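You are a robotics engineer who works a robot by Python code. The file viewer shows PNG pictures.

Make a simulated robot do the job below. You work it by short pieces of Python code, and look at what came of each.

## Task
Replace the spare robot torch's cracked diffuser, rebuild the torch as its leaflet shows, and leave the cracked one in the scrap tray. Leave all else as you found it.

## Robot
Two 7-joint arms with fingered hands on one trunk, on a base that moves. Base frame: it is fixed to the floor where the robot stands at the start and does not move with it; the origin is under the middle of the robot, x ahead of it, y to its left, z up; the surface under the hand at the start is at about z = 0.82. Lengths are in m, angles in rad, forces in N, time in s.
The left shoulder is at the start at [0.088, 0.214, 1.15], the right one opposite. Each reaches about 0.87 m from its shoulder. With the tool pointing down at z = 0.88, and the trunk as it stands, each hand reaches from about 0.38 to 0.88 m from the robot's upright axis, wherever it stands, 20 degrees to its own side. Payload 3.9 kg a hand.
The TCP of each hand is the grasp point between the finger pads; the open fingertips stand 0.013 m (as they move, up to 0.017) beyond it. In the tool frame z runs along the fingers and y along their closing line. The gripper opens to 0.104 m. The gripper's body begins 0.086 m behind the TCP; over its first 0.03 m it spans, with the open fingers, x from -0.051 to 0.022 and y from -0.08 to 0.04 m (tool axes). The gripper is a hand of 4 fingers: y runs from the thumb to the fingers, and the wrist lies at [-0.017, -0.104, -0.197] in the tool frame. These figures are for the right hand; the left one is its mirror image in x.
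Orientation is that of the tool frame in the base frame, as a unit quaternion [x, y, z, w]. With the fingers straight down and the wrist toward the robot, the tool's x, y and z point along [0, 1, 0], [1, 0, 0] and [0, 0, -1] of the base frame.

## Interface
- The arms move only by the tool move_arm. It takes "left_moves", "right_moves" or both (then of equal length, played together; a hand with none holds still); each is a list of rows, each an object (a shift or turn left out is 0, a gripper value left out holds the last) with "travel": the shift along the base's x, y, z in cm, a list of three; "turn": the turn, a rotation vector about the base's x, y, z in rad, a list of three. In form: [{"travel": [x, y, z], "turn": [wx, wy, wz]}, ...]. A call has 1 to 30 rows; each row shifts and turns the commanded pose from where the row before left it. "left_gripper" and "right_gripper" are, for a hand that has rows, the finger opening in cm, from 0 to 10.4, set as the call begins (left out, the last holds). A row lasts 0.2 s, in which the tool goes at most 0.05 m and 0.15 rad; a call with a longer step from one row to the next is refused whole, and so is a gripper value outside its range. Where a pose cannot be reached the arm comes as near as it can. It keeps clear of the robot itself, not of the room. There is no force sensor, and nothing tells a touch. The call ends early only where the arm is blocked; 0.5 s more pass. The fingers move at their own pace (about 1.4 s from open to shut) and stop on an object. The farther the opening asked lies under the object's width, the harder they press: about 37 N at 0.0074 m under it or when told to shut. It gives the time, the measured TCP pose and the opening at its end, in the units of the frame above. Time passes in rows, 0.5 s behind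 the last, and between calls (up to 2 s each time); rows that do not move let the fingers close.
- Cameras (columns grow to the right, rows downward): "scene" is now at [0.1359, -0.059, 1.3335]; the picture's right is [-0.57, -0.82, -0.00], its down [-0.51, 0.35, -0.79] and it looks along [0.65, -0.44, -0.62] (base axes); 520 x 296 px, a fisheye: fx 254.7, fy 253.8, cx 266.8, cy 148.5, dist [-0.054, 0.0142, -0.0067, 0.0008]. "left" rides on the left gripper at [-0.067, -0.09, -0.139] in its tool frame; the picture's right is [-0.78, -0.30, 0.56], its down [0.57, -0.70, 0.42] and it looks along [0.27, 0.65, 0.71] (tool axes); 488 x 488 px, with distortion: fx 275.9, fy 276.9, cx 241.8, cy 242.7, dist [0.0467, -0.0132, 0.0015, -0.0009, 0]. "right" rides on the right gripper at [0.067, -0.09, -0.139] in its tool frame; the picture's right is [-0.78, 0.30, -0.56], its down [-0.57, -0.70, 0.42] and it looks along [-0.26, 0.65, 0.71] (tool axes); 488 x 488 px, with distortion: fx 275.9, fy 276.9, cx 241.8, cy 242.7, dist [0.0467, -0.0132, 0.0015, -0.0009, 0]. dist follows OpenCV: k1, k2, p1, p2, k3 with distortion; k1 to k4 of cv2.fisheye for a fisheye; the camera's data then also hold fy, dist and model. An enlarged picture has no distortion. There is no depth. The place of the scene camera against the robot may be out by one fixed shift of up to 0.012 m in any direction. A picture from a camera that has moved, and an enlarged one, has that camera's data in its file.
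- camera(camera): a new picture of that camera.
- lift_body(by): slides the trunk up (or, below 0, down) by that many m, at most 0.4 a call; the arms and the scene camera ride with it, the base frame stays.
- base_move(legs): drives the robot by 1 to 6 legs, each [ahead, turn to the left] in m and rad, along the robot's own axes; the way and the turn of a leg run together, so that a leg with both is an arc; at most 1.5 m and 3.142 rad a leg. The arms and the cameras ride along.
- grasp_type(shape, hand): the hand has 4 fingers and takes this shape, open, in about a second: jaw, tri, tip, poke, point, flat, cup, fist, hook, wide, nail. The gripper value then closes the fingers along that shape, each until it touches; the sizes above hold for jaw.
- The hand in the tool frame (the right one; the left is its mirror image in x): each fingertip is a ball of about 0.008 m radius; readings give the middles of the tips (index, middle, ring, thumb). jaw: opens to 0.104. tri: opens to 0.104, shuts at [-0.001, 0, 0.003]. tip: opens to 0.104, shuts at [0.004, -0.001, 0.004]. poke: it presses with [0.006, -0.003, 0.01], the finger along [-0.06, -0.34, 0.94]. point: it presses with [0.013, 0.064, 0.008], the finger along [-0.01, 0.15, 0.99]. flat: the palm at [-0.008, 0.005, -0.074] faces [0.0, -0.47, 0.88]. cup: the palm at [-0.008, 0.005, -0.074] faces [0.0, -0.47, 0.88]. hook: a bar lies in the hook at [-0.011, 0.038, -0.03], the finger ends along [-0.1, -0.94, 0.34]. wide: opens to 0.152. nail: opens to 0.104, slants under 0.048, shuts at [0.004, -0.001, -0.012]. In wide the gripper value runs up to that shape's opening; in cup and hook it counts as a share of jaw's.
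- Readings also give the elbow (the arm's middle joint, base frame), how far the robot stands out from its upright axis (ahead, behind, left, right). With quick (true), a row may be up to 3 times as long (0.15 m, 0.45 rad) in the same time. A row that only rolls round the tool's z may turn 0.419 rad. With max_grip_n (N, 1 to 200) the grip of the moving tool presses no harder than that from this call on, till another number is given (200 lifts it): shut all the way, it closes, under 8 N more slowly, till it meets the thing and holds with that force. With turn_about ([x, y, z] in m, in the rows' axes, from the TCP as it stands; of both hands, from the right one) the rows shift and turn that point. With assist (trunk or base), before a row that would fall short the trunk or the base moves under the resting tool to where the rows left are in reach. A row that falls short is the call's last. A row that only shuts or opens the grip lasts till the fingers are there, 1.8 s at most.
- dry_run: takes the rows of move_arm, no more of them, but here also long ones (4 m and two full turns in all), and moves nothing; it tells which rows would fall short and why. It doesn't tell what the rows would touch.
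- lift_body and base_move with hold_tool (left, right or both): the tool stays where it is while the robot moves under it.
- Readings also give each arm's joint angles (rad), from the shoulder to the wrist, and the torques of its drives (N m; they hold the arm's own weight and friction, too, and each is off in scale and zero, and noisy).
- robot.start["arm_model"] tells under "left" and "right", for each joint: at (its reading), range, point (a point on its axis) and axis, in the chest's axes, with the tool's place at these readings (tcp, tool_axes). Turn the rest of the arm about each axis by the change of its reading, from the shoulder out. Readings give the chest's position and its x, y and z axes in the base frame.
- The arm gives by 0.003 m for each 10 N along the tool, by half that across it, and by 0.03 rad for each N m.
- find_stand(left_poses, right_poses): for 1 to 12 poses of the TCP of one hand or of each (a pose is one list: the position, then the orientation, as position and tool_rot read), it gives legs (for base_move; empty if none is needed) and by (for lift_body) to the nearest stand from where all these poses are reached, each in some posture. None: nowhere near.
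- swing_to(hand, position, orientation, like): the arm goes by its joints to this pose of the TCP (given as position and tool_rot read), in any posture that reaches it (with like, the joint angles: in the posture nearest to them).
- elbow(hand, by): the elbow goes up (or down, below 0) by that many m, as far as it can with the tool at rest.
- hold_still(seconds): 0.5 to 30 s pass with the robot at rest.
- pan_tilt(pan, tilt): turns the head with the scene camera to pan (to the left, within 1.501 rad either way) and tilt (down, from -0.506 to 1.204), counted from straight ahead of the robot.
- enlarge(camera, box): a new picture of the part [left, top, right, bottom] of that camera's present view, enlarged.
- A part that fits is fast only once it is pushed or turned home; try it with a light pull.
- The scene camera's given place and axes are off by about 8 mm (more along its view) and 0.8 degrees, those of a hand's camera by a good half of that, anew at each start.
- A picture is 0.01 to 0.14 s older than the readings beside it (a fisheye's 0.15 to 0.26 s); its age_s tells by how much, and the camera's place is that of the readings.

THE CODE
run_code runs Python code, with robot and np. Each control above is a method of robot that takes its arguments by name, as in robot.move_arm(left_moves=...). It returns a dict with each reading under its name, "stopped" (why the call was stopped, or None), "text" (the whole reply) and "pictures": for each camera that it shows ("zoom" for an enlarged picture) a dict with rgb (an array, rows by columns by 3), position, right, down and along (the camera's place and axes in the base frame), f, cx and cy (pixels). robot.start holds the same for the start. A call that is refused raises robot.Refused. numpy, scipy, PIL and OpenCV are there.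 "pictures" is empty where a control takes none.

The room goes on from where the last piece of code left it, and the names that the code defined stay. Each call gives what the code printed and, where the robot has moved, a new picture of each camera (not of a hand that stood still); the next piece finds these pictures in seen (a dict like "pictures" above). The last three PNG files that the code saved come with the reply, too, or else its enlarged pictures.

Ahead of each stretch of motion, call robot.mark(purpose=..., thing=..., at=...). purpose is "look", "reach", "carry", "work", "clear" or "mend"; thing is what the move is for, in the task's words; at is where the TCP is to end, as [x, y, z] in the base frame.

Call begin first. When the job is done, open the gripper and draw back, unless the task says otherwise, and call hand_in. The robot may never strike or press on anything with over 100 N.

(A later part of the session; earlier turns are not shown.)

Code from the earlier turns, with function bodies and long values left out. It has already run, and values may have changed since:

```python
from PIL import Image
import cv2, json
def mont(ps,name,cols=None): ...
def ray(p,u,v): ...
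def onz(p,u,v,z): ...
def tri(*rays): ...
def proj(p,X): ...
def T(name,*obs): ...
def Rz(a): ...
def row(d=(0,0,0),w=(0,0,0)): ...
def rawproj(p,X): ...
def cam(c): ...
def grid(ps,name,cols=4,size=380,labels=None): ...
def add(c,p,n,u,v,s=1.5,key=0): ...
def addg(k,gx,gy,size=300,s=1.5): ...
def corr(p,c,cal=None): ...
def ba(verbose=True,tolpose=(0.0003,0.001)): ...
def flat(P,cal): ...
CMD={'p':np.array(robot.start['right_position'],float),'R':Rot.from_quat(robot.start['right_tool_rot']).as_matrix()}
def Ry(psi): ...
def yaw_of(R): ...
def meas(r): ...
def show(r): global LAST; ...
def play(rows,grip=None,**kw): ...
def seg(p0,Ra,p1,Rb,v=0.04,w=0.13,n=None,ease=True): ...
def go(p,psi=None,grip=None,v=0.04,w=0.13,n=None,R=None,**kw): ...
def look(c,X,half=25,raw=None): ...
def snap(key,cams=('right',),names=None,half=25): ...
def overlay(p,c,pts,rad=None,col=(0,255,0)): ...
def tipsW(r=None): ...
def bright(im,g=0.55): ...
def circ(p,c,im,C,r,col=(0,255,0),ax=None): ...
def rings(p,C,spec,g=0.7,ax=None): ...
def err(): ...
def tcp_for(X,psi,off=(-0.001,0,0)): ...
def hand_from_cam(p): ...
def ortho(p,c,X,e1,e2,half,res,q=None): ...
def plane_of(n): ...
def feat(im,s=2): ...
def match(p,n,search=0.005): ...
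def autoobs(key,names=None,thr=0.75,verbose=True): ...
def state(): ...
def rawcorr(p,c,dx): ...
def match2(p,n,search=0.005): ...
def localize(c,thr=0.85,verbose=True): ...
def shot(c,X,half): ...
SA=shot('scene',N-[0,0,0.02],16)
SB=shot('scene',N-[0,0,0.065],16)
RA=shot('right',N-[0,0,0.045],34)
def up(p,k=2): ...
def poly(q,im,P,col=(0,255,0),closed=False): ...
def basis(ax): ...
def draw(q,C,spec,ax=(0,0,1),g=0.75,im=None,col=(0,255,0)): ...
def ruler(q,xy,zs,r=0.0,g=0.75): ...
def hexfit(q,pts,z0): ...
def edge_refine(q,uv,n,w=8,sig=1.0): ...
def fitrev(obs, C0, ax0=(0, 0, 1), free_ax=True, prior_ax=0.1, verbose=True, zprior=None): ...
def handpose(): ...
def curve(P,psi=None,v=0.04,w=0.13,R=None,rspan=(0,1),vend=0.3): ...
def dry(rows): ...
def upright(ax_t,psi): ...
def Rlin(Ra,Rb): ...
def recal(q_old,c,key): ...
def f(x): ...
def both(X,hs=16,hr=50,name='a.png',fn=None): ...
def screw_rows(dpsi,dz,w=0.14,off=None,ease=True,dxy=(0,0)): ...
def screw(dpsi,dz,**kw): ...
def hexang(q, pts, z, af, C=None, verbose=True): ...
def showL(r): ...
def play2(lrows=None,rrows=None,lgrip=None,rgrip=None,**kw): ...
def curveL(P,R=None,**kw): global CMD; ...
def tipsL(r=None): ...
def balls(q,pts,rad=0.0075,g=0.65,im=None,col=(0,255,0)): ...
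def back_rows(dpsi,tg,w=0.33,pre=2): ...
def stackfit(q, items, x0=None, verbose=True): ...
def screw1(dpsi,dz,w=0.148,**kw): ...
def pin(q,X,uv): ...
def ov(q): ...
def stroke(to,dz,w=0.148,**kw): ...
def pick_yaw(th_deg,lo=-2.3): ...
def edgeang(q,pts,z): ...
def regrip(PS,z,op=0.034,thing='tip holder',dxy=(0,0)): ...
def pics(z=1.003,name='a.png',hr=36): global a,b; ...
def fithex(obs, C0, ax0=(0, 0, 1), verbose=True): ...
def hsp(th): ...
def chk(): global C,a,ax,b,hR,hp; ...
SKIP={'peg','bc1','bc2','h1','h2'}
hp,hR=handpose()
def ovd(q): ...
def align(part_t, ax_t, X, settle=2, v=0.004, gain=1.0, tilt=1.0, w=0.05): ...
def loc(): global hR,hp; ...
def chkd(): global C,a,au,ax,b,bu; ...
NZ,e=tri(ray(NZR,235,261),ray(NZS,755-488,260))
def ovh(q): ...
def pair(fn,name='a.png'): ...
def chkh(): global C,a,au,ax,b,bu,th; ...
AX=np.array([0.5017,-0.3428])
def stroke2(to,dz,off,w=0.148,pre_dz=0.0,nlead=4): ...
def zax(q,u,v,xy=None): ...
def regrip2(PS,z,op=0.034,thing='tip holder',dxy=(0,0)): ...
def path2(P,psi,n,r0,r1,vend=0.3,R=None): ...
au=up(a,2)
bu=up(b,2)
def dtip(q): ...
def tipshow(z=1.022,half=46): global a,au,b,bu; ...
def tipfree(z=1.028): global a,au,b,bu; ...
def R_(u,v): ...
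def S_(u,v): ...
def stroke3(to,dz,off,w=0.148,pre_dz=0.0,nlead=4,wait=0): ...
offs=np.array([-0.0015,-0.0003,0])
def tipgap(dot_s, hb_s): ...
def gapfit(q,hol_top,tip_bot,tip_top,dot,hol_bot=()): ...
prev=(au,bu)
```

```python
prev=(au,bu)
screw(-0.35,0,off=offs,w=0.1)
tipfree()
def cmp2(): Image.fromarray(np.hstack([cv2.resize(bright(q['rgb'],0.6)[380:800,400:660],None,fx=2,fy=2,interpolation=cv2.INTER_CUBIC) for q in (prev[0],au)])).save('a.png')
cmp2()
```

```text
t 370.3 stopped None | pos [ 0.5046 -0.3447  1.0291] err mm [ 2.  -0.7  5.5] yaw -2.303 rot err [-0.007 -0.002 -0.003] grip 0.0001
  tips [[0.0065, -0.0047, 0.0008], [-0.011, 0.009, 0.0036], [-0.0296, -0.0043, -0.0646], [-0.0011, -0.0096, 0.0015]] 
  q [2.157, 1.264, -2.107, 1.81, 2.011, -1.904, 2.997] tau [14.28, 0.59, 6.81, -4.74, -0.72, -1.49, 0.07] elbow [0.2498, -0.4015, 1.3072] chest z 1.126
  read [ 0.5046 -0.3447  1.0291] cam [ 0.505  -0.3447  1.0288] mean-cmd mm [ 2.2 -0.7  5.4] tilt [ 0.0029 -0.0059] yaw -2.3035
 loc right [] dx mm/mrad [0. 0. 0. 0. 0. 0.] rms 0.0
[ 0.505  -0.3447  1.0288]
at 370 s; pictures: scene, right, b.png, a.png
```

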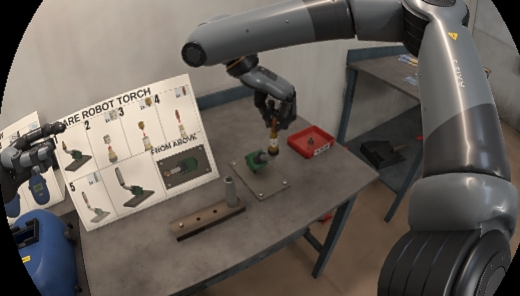

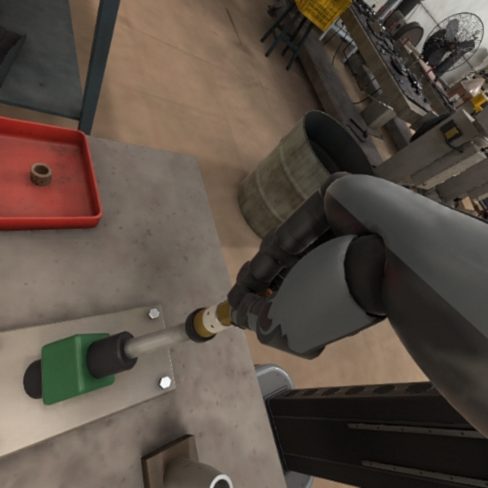

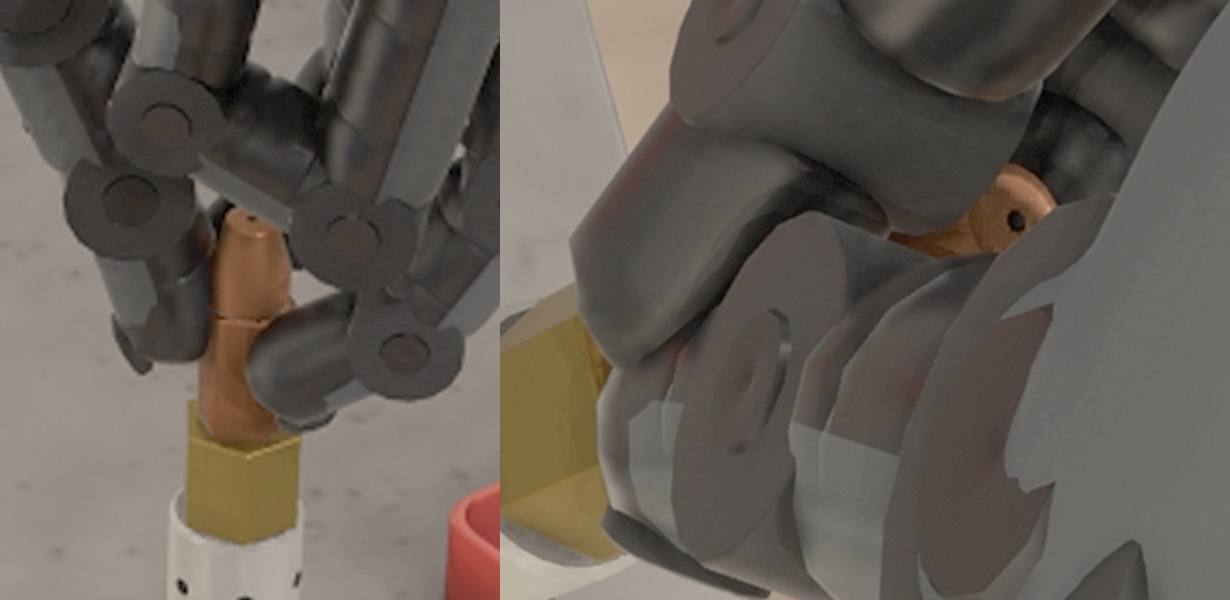

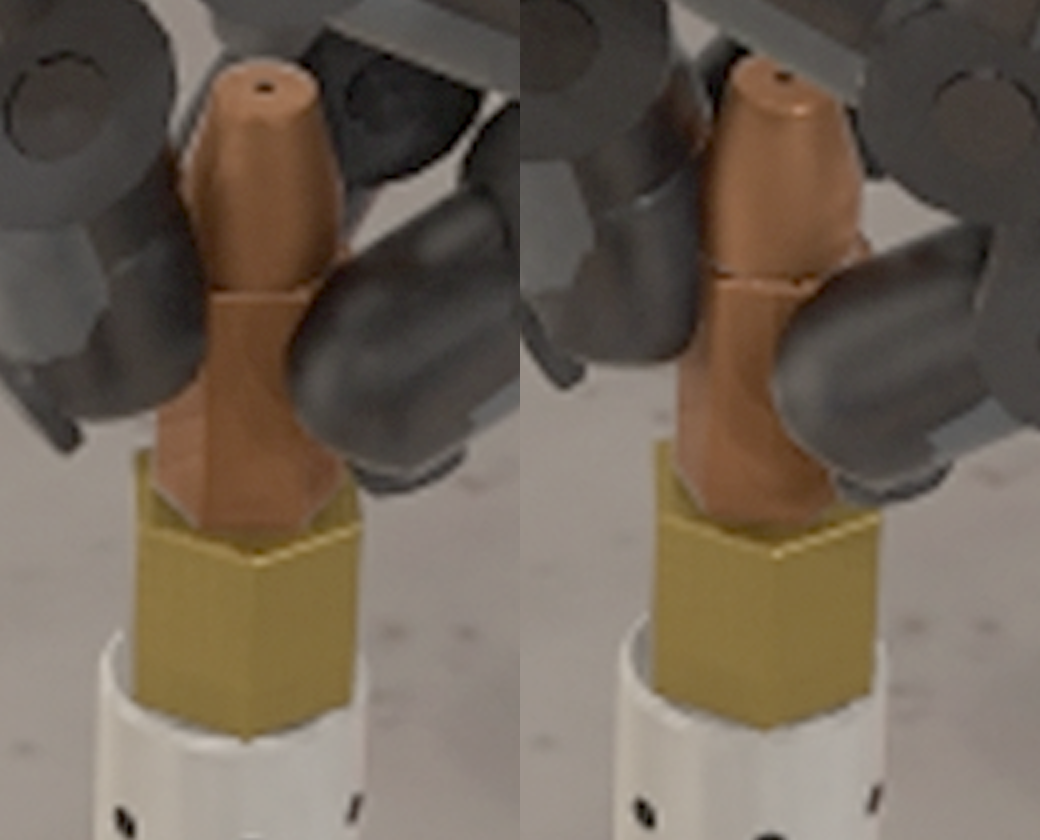

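```python
regrip2(1.24,1.0235,op=0.030,thing='contact tip',dxy=(0,0))
tipfree()
```

```text
t 374.7 stopped None | pos [ 0.5022 -0.3433  1.0279] err mm [ 1.4 -0.8  4.4] yaw 1.237 rot err [-0.002 -0.002 -0.003] grip 0.0313
  tips [[0.0093, 0.0233, 0.0033], [-0.0108, 0.0232, 0.0046], [-0.0297, -0.0072, -0.055], [0.0, -0.0245, 0.004]] 
  q [2.115, 1.798, -2.019, 1.833, 2.45, -1.175, -1.016] tau [12.1, -2.63, 8.64, -3.78, 0.01, 0.23, -0.07] elbow [0.1362, -0.4851, 1.2509] chest z 1.1245
  read [ 0.5022 -0.3433  1.0279] cam [ 0.5025 -0.3433  1.0286] mean-cmd mm [ 1.6 -0.8  4.8] tilt [-0.0001 -0.0035] yaw 1.2381
 loc right ['boltA', 'lf3', 'bc3', 'bc4'] dx mm/mrad [ 0.  -0.3 -1.   0.8  0.1 -0.1] rms 0.45
[ 0.5019 -0.3434  1.0296]
at 375 s; pictures: scene, right, b.png
```

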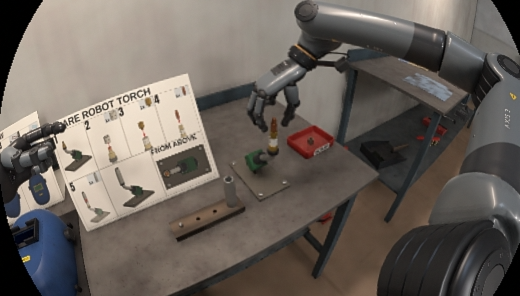

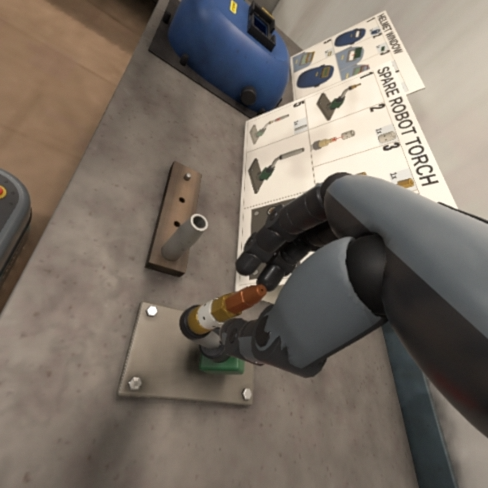

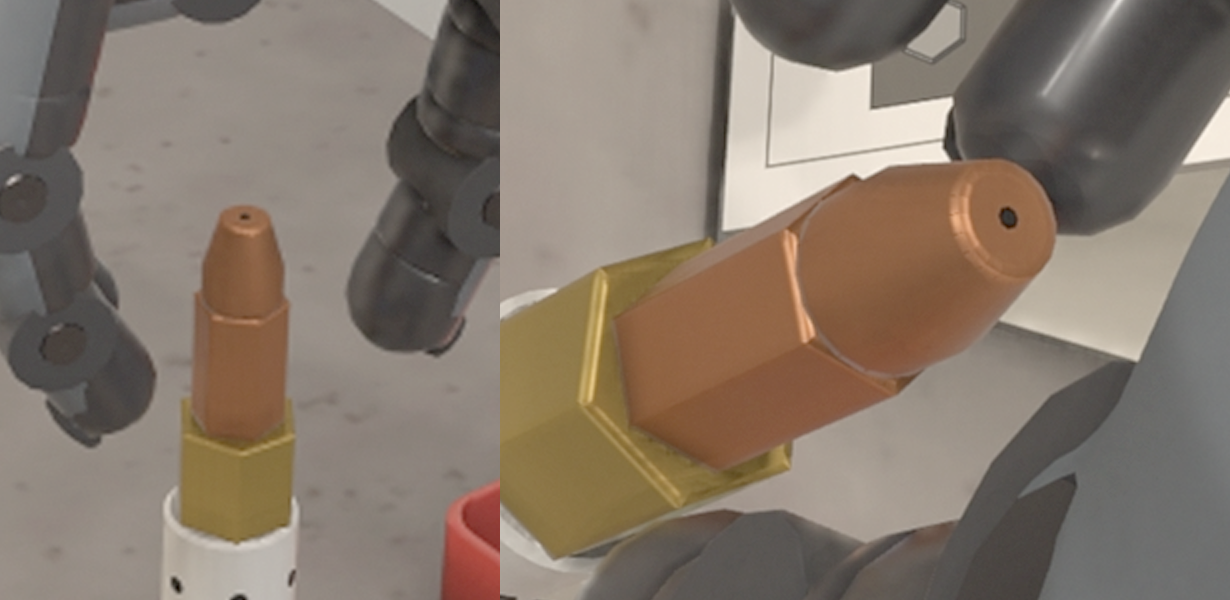

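```python
x=gapfit(bu,[R_(711,239),R_(599,270),R_(581,402),R_(678,508),R_(790,470)],[R_(613,319),R_(630,426),R_(716,472)],[R_(854,175),R_(786,232),R_(808,342),R_(894,395)],R_(1008,217),hol_bot=[R_(555,560)])
print(tipgap((245,216),(237,543)), np.degrees(yaw_of(hR))%60)
print('tip in tool',hR.T@(np.r_[x[:2],1.026]-hp))
T1=(au,bu)
```

```text
C [ 0.5024 -0.3425  1.0105] gap mm 0.47 holder deg 26.4 tip deg 45.3 res [-1.  1.  1. -1.  0.  2.  1. -1. -1.  0.  0. -1.  1.  0.  0. -1.  1.  2.
 -1. -1. -1. -3. -3.  1.  3.  1.  1.  1.  1.  1.  0.]
0.055523512855517376 11.01582896894432
tip in tool [-0.0002  0.0011  0.0036]
at 375 s; pictures: none, as the robot has not moved
```

```python
print(tri(ray(au,*S_(245,216)),ray(bu,*R_(1008,217))))
robot.mark(purpose='work',thing='contact tip',at=[float(AX[0]),float(AX[1]),1.027])
play([row((-0.0005,0.0,-0.0008))]+[row()]*7,grip=0,max_grip_n=200)
prev=T1
screw(-0.45,0,off=offs,w=0.1)
tipfree(); cmp2()
```

```text
(array([ 0.5017, -0.3428,  1.0445]), [0.00022925969649925545, 0.00022925969649947232])
t 377.8 stopped None | pos [ 0.5012 -0.3445  1.0274] err mm [ 0.9 -2.   4.7] yaw 1.237 rot err [ 0.004 -0.001 -0.003] grip 0.0016
  tips [[0.0083, 0.0102, 0.004], [-0.0113, 0.0001, -0.0005], [-0.0304, -0.0049, -0.0636], [0.0, -0.0094, 0.0009]] 
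  q [2.114, 1.801, -2.019, 1.833, 2.452, -1.175, -1.018] tau [11.5, -3.57, 9.51, -3.58, 0.35, 0.94, -0.08] elbow [0.1318, -0.4852, 1.2523] chest z 1.1243
t 379.4 stopped None | pos [ 0.4969 -0.3438  1.0272] err mm [-3.8 -1.8  4.5] yaw 0.791 rot err [0.01  0.003 0.001] grip 0.0006
  tips [[0.0068, 0.0088, 0.004], [-0.0117, 0.0008, 0.0015], [-0.0304, -0.0049, -0.0636], [-0.0025, -0.0084, 0.0006]] 
  q [2.112, 1.97, -1.99, 2.073, 2.122, -0.974, -0.435] tau [10.84, -4.39, 10.16, -3.15, -0.45, 1.95, 0.0] elbow [0.0925, -0.4956, 1.2289] chest z 1.1243
  read [ 0.4969 -0.3438  1.0272] cam [ 0.4988 -0.3435  1.0281] mean-cmd mm [-2.9 -1.7  5. ] tilt [-0.0042  0.0095] yaw 0.7899
 loc right ['boltA', 'boltB', 'lf0', 'lf2', 'lf3', 'lf4', 'bc3', 'bc4'] dx mm/mrad [ 0.4  0.1  0.4  0.7 -0.2 -2.6] rms 0.57
[ 0.4994 -0.3436  1.0281]
at 379 s; pictures: scene, right, b.png, a.png
```

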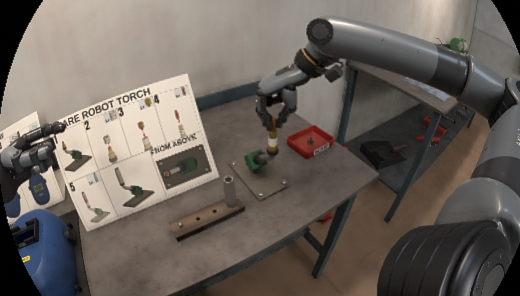

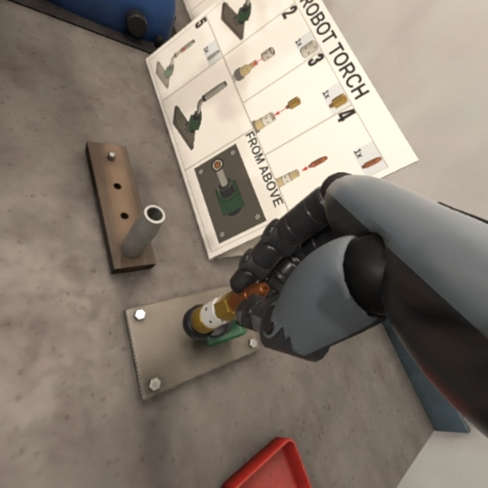

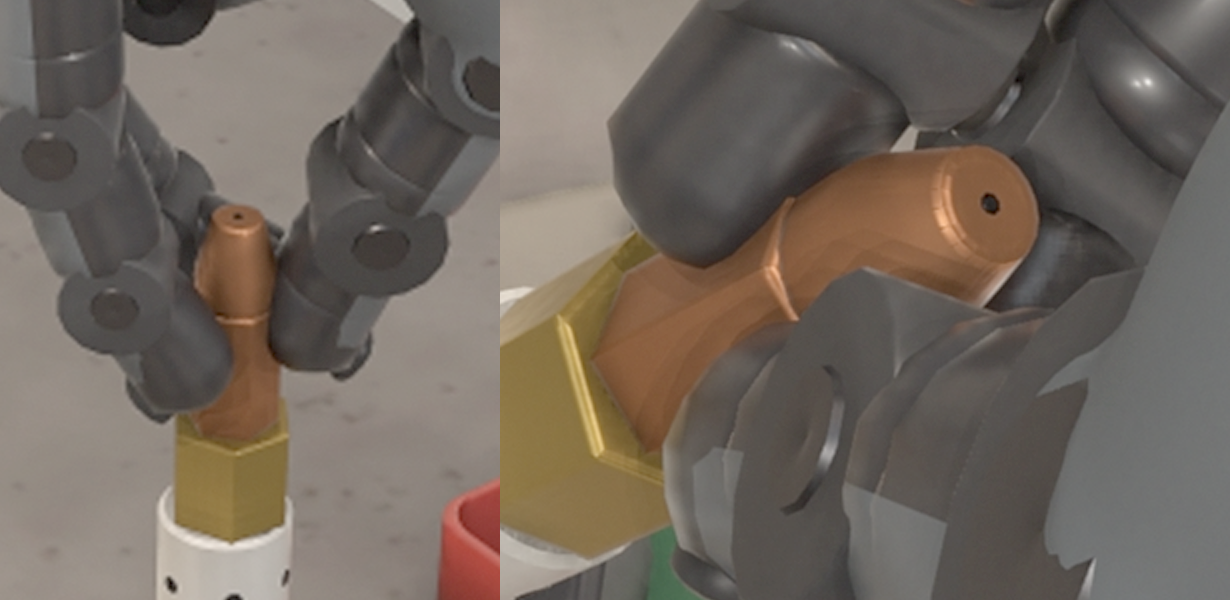

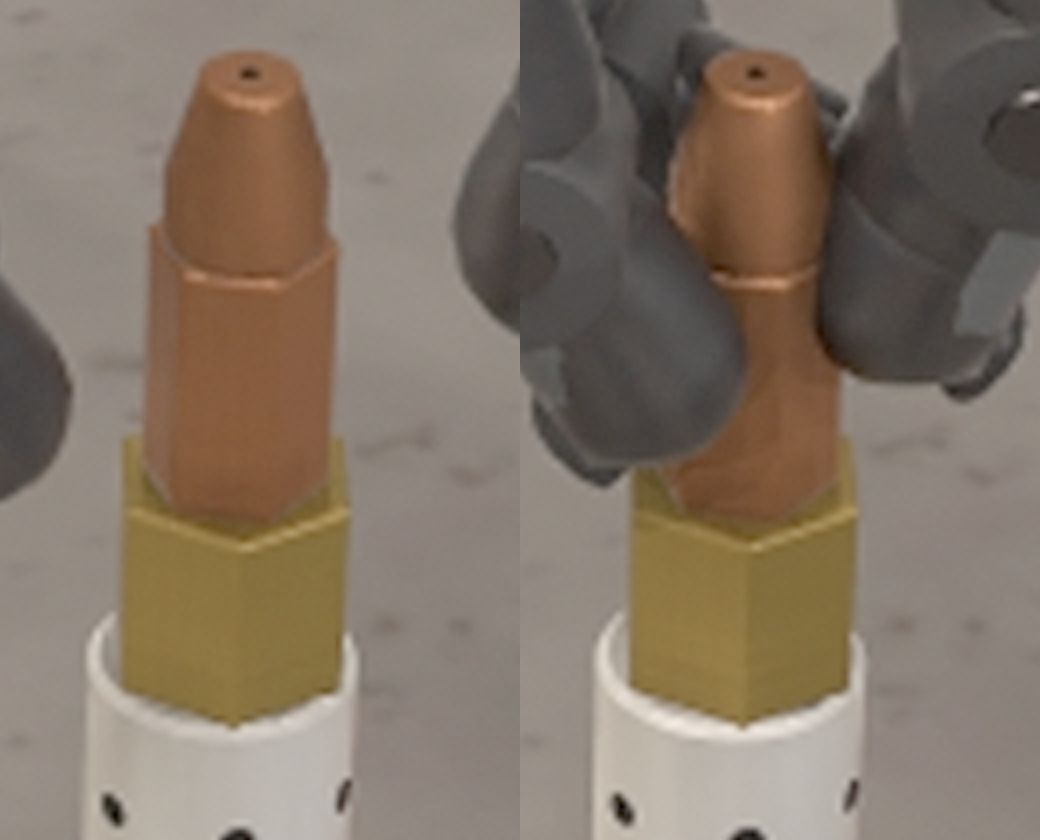

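```python
ims=[bright(globals()[k]['rgb'],0.6) for k in ['TA','TB','SA','SB','RA']]
print([i.shape for i in ims])
mont(ims[:3],'a.png'); mont(ims[3:],'b.png')
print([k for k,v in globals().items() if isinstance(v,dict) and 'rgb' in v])
import os; print(os.listdir('.'))
```

```text
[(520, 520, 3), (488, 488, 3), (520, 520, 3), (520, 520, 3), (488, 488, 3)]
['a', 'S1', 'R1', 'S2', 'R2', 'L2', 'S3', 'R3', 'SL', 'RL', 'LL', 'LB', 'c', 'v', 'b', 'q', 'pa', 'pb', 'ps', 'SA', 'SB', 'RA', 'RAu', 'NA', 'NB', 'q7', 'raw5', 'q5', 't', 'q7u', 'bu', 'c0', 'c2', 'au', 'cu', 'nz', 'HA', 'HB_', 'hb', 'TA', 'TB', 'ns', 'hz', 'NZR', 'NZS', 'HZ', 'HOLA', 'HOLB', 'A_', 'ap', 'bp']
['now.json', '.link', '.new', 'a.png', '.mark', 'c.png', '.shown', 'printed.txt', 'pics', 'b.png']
at 379 s; pictures: a.png, b.png
```

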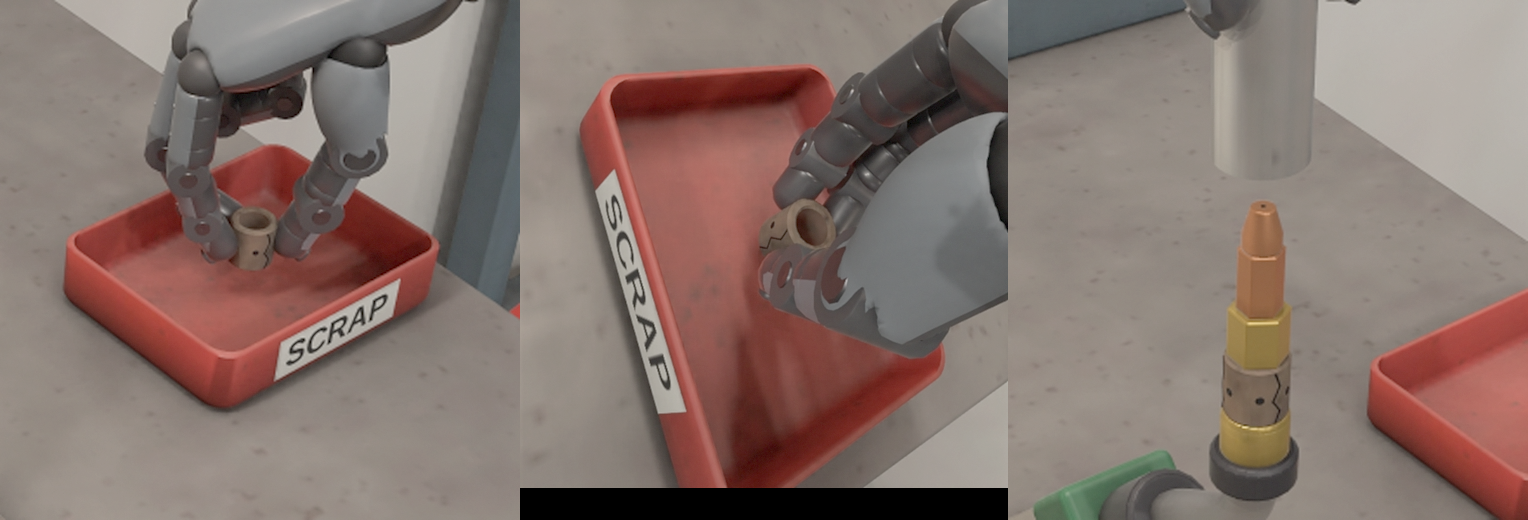

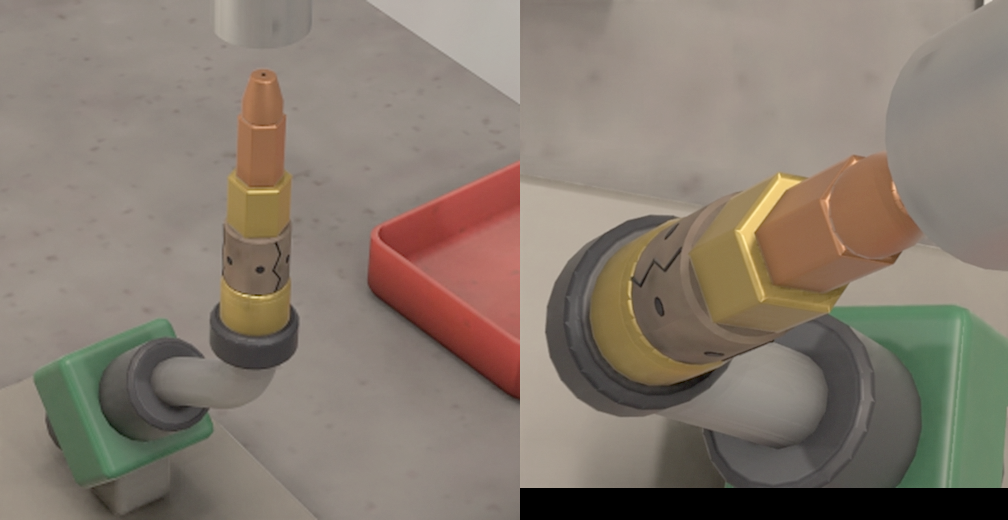

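```python
print(SB['f'],SB['position'],T1[0]['f']/2,T1[0]['position'])
RAu=up(RA,2)
Image.fromarray(bright(RAu['rgb'],0.6)[200:800,200:900]).save('b.png')
# same virtual view of both scene pictures
def ortho(q,z0=0.95,z1=1.052,half=0.017,res=0.00012):
    d=np.r_[AX-q['position'][:2],0]; d/=np.linalg.norm(d); rt=np.cross(d,[0,0,1.])
    zs=np.arange(z1,z0,-res); xs=np.arange(-half,half,res)
    P=np.r_[AX,0]+xs[None,:,None]*rt+zs[:,None,None]*np.array([0,0,1.]); W=P-q['position']; zz=W@q['along']
    mu=(q['cx']+q['f']*(W@q['right'])/zz).astype(np.float32); mv=(q['cy']+q['f']*(W@q['down'])/zz).astype(np.float32)
    return cv2.remap(np.asarray(q['rgb']).astype(np.uint8),mu,mv,cv2.INTER_CUBIC)
oo=[bright(ortho(q,z0=0.935),0.6) for q in (SA,SB,T1[0],au)]
im=np.hstack(oo).copy()
for y in range(0,im.shape[0],50): im[y,::4]=(0,255,0)
Image.fromarray(im).save('a.png')
```

```text
1939.9 [ 0.137  -0.0721  1.3193] 1939.9 [ 0.1363 -0.0708  1.3244]
at 379 s; pictures: b.png, a.png
```

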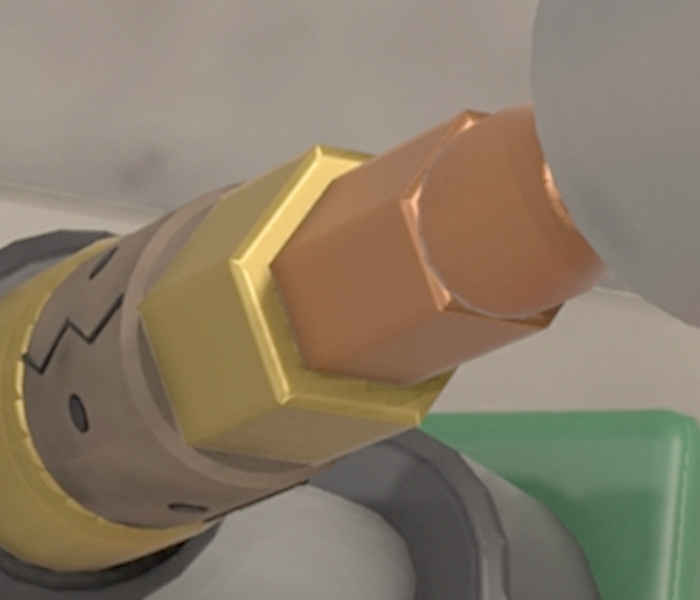

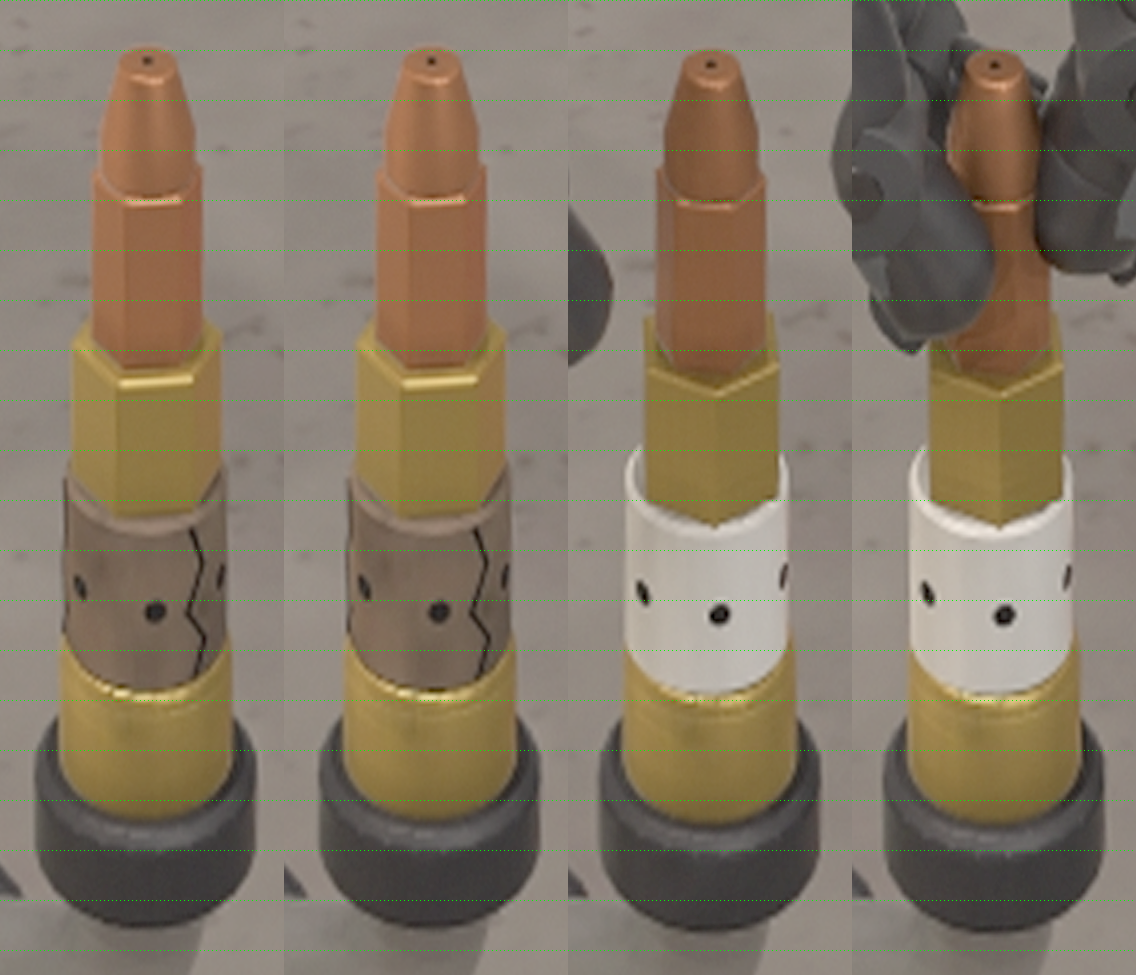

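```python
def subm(q):
    o=ortho(q,z0=0.935).astype(float).mean(2)
    w=o[50:78,130:160]; w=np.clip(np.percentile(w,40)-w-10,0,None); yy,xx=np.mgrid[50:78,130:160]; dy=(w*yy).sum()/w.sum(); dx=(w*xx).sum()/w.sum()
    col=o[905:955,int(dx)-12:int(dx)+12].mean(1); g=np.clip(np.diff(col),0,None)**2; ey=(g*(np.arange(len(g))+905.5)).sum()/g.sum()
    return dy,ey,(ey-dy)*0.12
for q in (SA,SB,T1[0],au): print(np.round(subm(q),2))
f=lambda u,v:(u+200,v+200)
gapfit(RAu,[f(317,146),f(231,262),f(281,402),f(416,425)],[f(272,264),f(308,368),f(405,383)],[f(467,111),f(401,200),f(441,306),f(545,325)],None,hol_bot=[f(139,303),f(187,445)])
```

```text
[ 60.32 928.62 104.2 ]
[ 60.84 929.17 104.2 ]
[ 64.32 932.68 104.2 ]
[ 64.89 933.16 104.19]
 C [ 0.5022 -0.3424  1.009 ] gap mm 0.55 holder deg 59.7 tip deg 59.4 res [ 0. -0.  0. -2.  0. -1.  1. -3. -1.  4. -2. -2. -2. -1. -1.  1.  2.  3.
 -0. -2.  1. -2.  1.  3.  2.  3.  1.  1. -3.]
at 379 s; pictures: none, as the robot has not moved
```

```python
robot.mark(purpose='clear',thing='contact tip',at=[float(CMD['p'][0]),float(CMD['p'][1]),1.06])
play([row(),row(),row(),row((0,0,0.004)),row((0,0,0.012)),row((0,0,0.016))],grip=0.05)
PS=0.25
offn=np.array([-0.0015,0,0])
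tg=tcp_for([NZ[0],NZ[1],0.915],PS,offn)
rows,X=path2([[0.501,-0.342,1.075],[0.501,-0.30,1.085],[tg[0],-0.24,1.06],[tg[0],tg[1],1.0],tg],PS,13,1,9,vend=0.4)
print(np.round(X,3))
robot.mark(purpose='reach',thing='nozzle',at=[float(tg[0]),float(tg[1]),0.888])
play(rows+[row()]*2); CMD['psi']=PS
state(); loc(); print(hp)
a=shot('scene',[NZ[0],NZ[1],0.89],18); b=shot('right',[NZ[0],NZ[1],0.90],70)
mont([bright(q['rgb'],0.6) for q in (a,b)],'a.png')
print(proj(a,NZ),proj(b,NZ))
```

```text
t 383.1 stopped None | pos [ 0.5004 -0.3424  1.0598] err mm [-0.3 -0.4  5.1] yaw 0.789 rot err [ 0.006 -0.002 -0.001] grip 0.0503
  tips [[0.0093, 0.0317, 0.0037], [-0.0111, 0.0329, 0.0021], [-0.0297, -0.0069, -0.0543], [-0.0005, -0.034, 0.0027]] 
  q [2.138, 1.967, -1.929, 2.047, 2.143, -1.049, -0.408] tau [8.9, -4.45, 8.47, -3.3, -0.42, 0.68, -0.06] elbow [0.0937, -0.4936, 1.2302] chest z 1.1237
[[ 0.501 -0.342  1.055]
 [ 0.501 -0.34   1.065]
 [ 0.501 -0.329  1.075]
 [ 0.501 -0.31   1.079]
 [ 0.501 -0.289  1.077]
 [ 0.501 -0.267  1.068]
 [ 0.501 -0.248  1.052]
 [ 0.501 -0.235  1.029]
 [ 0.501 -0.229  1.005]
 [ 0.501 -0.226  0.981]
 [ 0.501 -0.224  0.959]
 [ 0.501 -0.224  0.941]
 [ 0.501 -0.223  0.925]
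 [ 0.501 -0.223  0.915]]
t 386.9 stopped None | pos [ 0.5022 -0.2253  0.9211] err mm [ 0.7 -1.8  6.1] yaw 0.248 rot err [ 0.001  0.002 -0.002] grip 0.0503
  tips [[0.0093, 0.0317, 0.0037], [-0.0111, 0.0329, 0.0021], [-0.0297, -0.0069, -0.0543], [-0.0005, -0.034, 0.0027]] 
  q [1.841, 1.74, -2.114, 2.445, 0.911, -0.709, 1.122] tau [10.37, 0.14, 7.53, -1.54, -0.9, 0.34, -0.07] elbow [0.159, -0.4852, 1.2346] chest z 1.1228
  read [ 0.5022 -0.2253  0.9211] cam [ 0.5028 -0.2251  0.9213] mean-cmd mm [ 1.  -1.7  6.2] tilt [-0.0023  0.0011] yaw 0.2480
 loc right [] dx mm/mrad [0. 0. 0. 0. 0. 0.] rms 0.0
[ 0.5028 -0.2251  0.9213]
[254.9475 166.8278] [325.6809 207.8997]
at 387 s; pictures: scene, right, a.png
```

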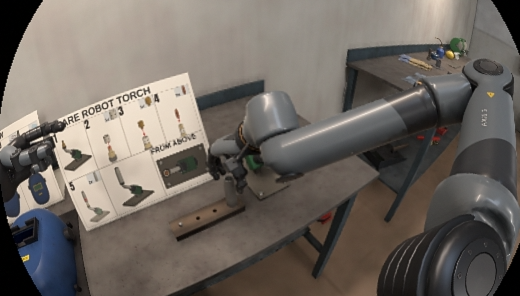

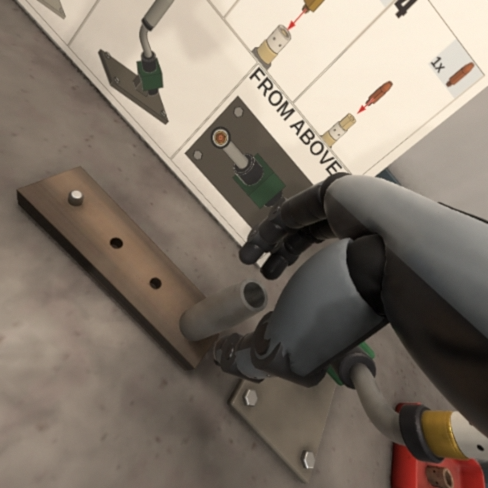

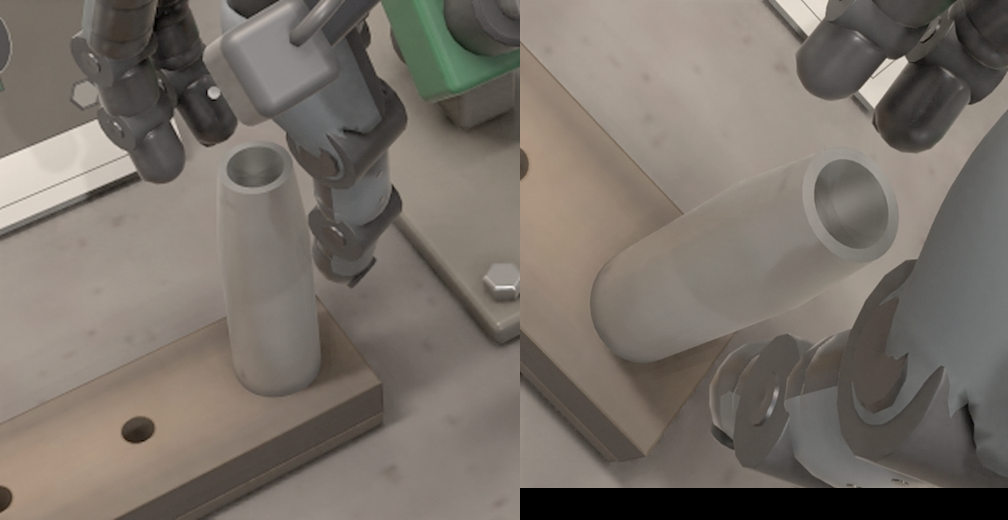

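```python
Xn=onz(b,331,205,0.9276); print(Xn, tri(ray(a,256,167),ray(b,331,205)), hR.T@(Xn-hp))
d=Xn-hR@offn-hp; d[2]=0.888-0.9212; print(d)
play(seg(CMD['p'],CMD['R'],CMD['p']+d,CMD['R'],v=0.012)+[row()])
state(); loc(); print(hp)
a=shot('scene',[NZ[0],NZ[1],0.89],18); b=shot('right',[NZ[0],NZ[1],0.90],80)
mont([bright(q['rgb'],0.6) for q in (a,b)],'a.png')
print(proj(a,NZ),proj(b,Xn), hR.T@(Xn-hp))
```

```text
[ 0.5032 -0.2254  0.9276] (array([ 0.5117, -0.2292,  0.9168]), [0.00016782792162763622, 0.00016782792162751167]) [-0.0004  0.0003 -0.0063]
[ 0.0001  0.0011 -0.0332]
t 388.2 stopped None | pos [ 0.5017 -0.2238  0.8863] err mm [ 0.2 -1.5  4.5] yaw 0.248 rot err [ 0.001  0.002 -0.002] grip 0.0503
  tips [[0.0093, 0.0317, 0.0037], [-0.0111, 0.0329, 0.0021], [-0.0297, -0.0069, -0.0543], [-0.0005, -0.034, 0.0027]] 
  q [1.738, 1.688, -2.128, 2.41, 0.744, -0.656, 1.236] tau [10.03, 1.46, 7.03, -0.79, -0.94, 0.38, -0.04] elbow [0.1676, -0.4838, 1.2244] chest z 1.1228
  read [ 0.5017 -0.2238  0.8863] cam [ 0.5022 -0.2241  0.8858] mean-cmd mm [ 0.4 -1.6  4.3] tilt [-0.003   0.0009] yaw 0.2485
 loc right [] dx mm/mrad [0. 0. 0. 0. 0. 0.] rms 0.0
[ 0.5022 -0.2241  0.8858]
[255.1042 166.7093] [344.9269 196.5356] [-0.0014  0.0004 -0.0418]
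at 388 s; pictures: scene, right, a.png
```

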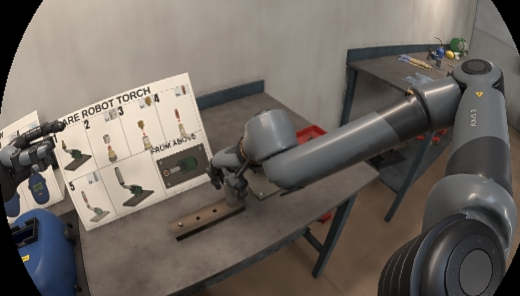

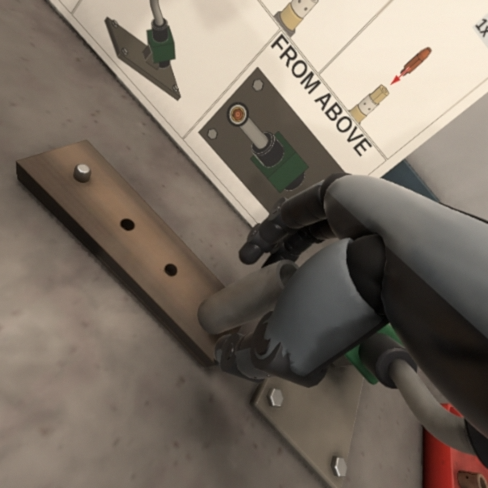

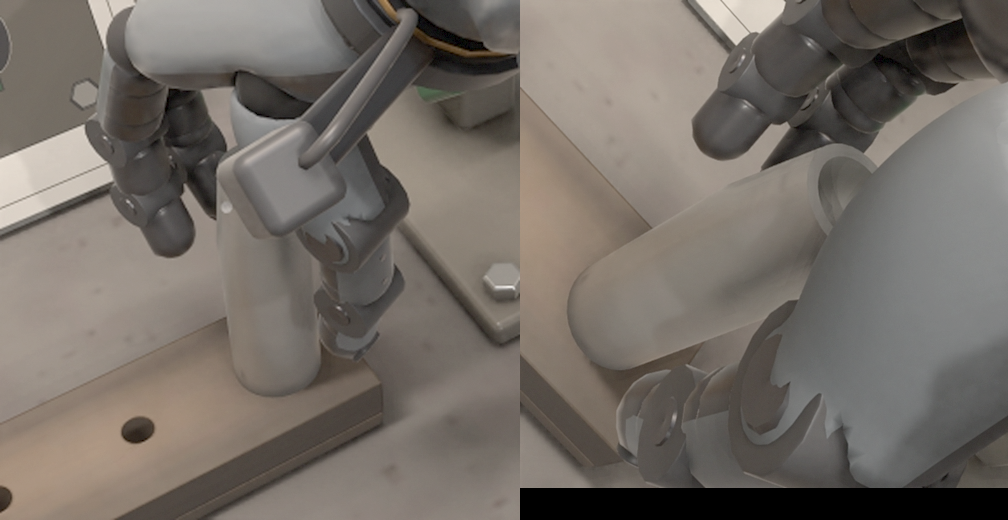

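```python
play([row()],grip=0,max_grip_n=200)
state(); loc(); print(hp)
a=shot('scene',[NZ[0],NZ[1],0.89],18); b=shot('right',[NZ[0],NZ[1],0.90],80)
mont([bright(q['rgb'],0.6) for q in (a,b)],'a.png')
```

```text
t 390.0 stopped None | pos [ 0.5018 -0.2239  0.8863] err mm [ 0.3 -1.6  4.5] yaw 0.248 rot err [ 0.001  0.002 -0.002] grip 0.0169
  tips [[0.0075, 0.0158, 0.004], [-0.0118, 0.0135, 0.0038], [-0.0296, -0.0073, -0.0553], [0.0006, -0.0192, 0.0023]] 
  q [1.738, 1.688, -2.128, 2.41, 0.744, -0.656, 1.236] tau [9.4, 1.85, 7.44, -0.37, -0.93, 0.29, 0.07] elbow [0.1676, -0.4838, 1.2244] chest z 1.1228
  read [ 0.5018 -0.2239  0.8863] cam [ 0.5024 -0.2242  0.8859] mean-cmd mm [ 0.6 -1.7  4.3] tilt [-0.0028  0.0008] yaw 0.2485
 loc right [] dx mm/mrad [0. 0. 0. 0. 0. 0.] rms 0.0
[ 0.5024 -0.2242  0.8859]
at 390 s; pictures: scene, right, a.png
```

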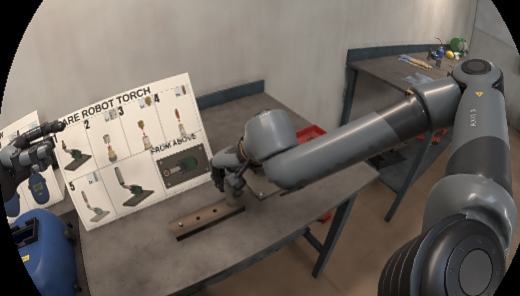

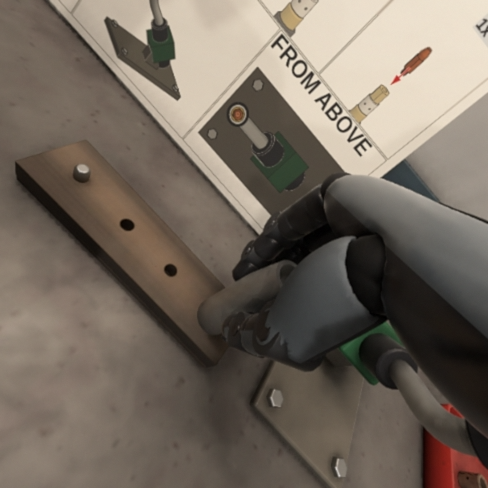

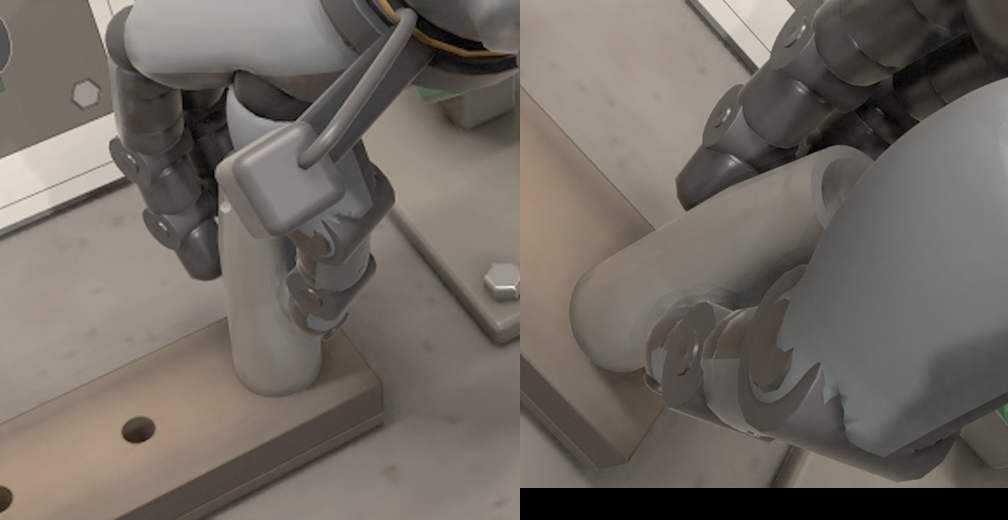

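```python
PS=1.1
tg=tcp_for([*AX,1.100],PS,offn)
robot.mark(purpose='carry',thing='nozzle',at=[float(tg[0]),float(tg[1]),1.01])
p0=CMD['p'].copy()
pre=[row(),row((0,0,0.003)),row((0,0,0.006)),row((0,0,0.009)),row((0,0,0.012))]
CMD['p']=p0+[0,0,0.030]
rows,X=path2([[p0[0],p0[1],1.0],[p0[0],p0[1],1.10],[0.501,-0.27,1.135],[tg[0],tg[1],1.13],tg],PS,17,5,15,vend=0.6)
CMD['p']=p0
print(np.round(X,3))
dry(pre+rows)
```

```text
[[ 0.502 -0.222  0.912]
 [ 0.502 -0.222  0.924]
 [ 0.502 -0.222  0.939]
 [ 0.502 -0.222  0.956]
 [ 0.502 -0.222  0.975]
 [ 0.502 -0.223  0.995]
 [ 0.502 -0.223  1.017]
 [ 0.502 -0.224  1.039]
 [ 0.501 -0.227  1.061]
 [ 0.501 -0.231  1.083]
 [ 0.501 -0.24   1.104]
 [ 0.501 -0.255  1.119]
 [ 0.501 -0.275  1.127]
 [ 0.501 -0.295  1.13 ]
 [ 0.501 -0.314  1.129]
 [ 0.5   -0.33   1.123]
 [ 0.5   -0.34   1.112]
 [ 0.5   -0.342  1.1  ]]
dry: every row is in reach
right fingertips at the last pose, as now bent (base frame): [[0.501, -0.326, 1.101], [0.517, -0.336, 1.101], [0.524, -0.364, 1.16], [0.492, -0.36, 1.102]]
at 390 s; pictures: scene
```

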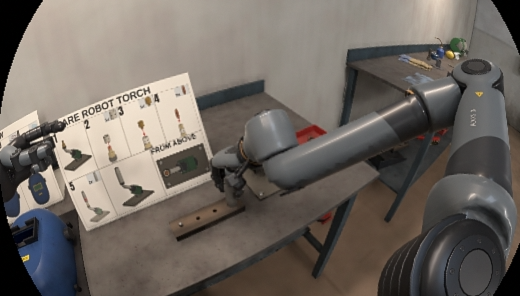

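```python
play(pre+rows+[row()]*3); CMD['psi']=PS
state(); loc(); print(hp)
a=shot('scene',[*AX,1.085],14); b=shot('right',[*AX,1.075],62); au=up(a,2); bu=up(b,2)
Image.fromarray(bright(au['rgb'],0.7)).save('a.png'); Image.fromarray(bright(bu['rgb'],0.7)).save('b.png')
```

```text
t 395.8 stopped None | pos [ 0.5012 -0.3432  1.1041] err mm [ 0.8 -1.1  4.1] yaw 1.098 rot err [ 0.001 -0.002 -0.002] grip 0.013
  tips [[0.0075, 0.0158, 0.004], [-0.0112, 0.0153, 0.003], [-0.0299, -0.0057, -0.0644], [-0.0011, -0.0175, 0.0018]] 
  q [2.056, 1.848, -1.749, 1.829, 2.388, -1.281, -0.754] tau [10.13, -1.86, 9.31, -3.18, -0.17, 0.57, 0.04] elbow [0.1242, -0.4868, 1.2514] chest z 1.1238
  read [ 0.5012 -0.3432  1.1041] cam [ 0.5009 -0.3438  1.1052] mean-cmd mm [ 0.7 -1.4  4.6] tilt [0.001  0.0006] yaw 1.0973
 loc right [] dx mm/mrad [0. 0. 0. 0. 0. 0.] rms 0.0
[ 0.5009 -0.3438  1.1052]
at 396 s; pictures: scene, right, a.png, b.png
```

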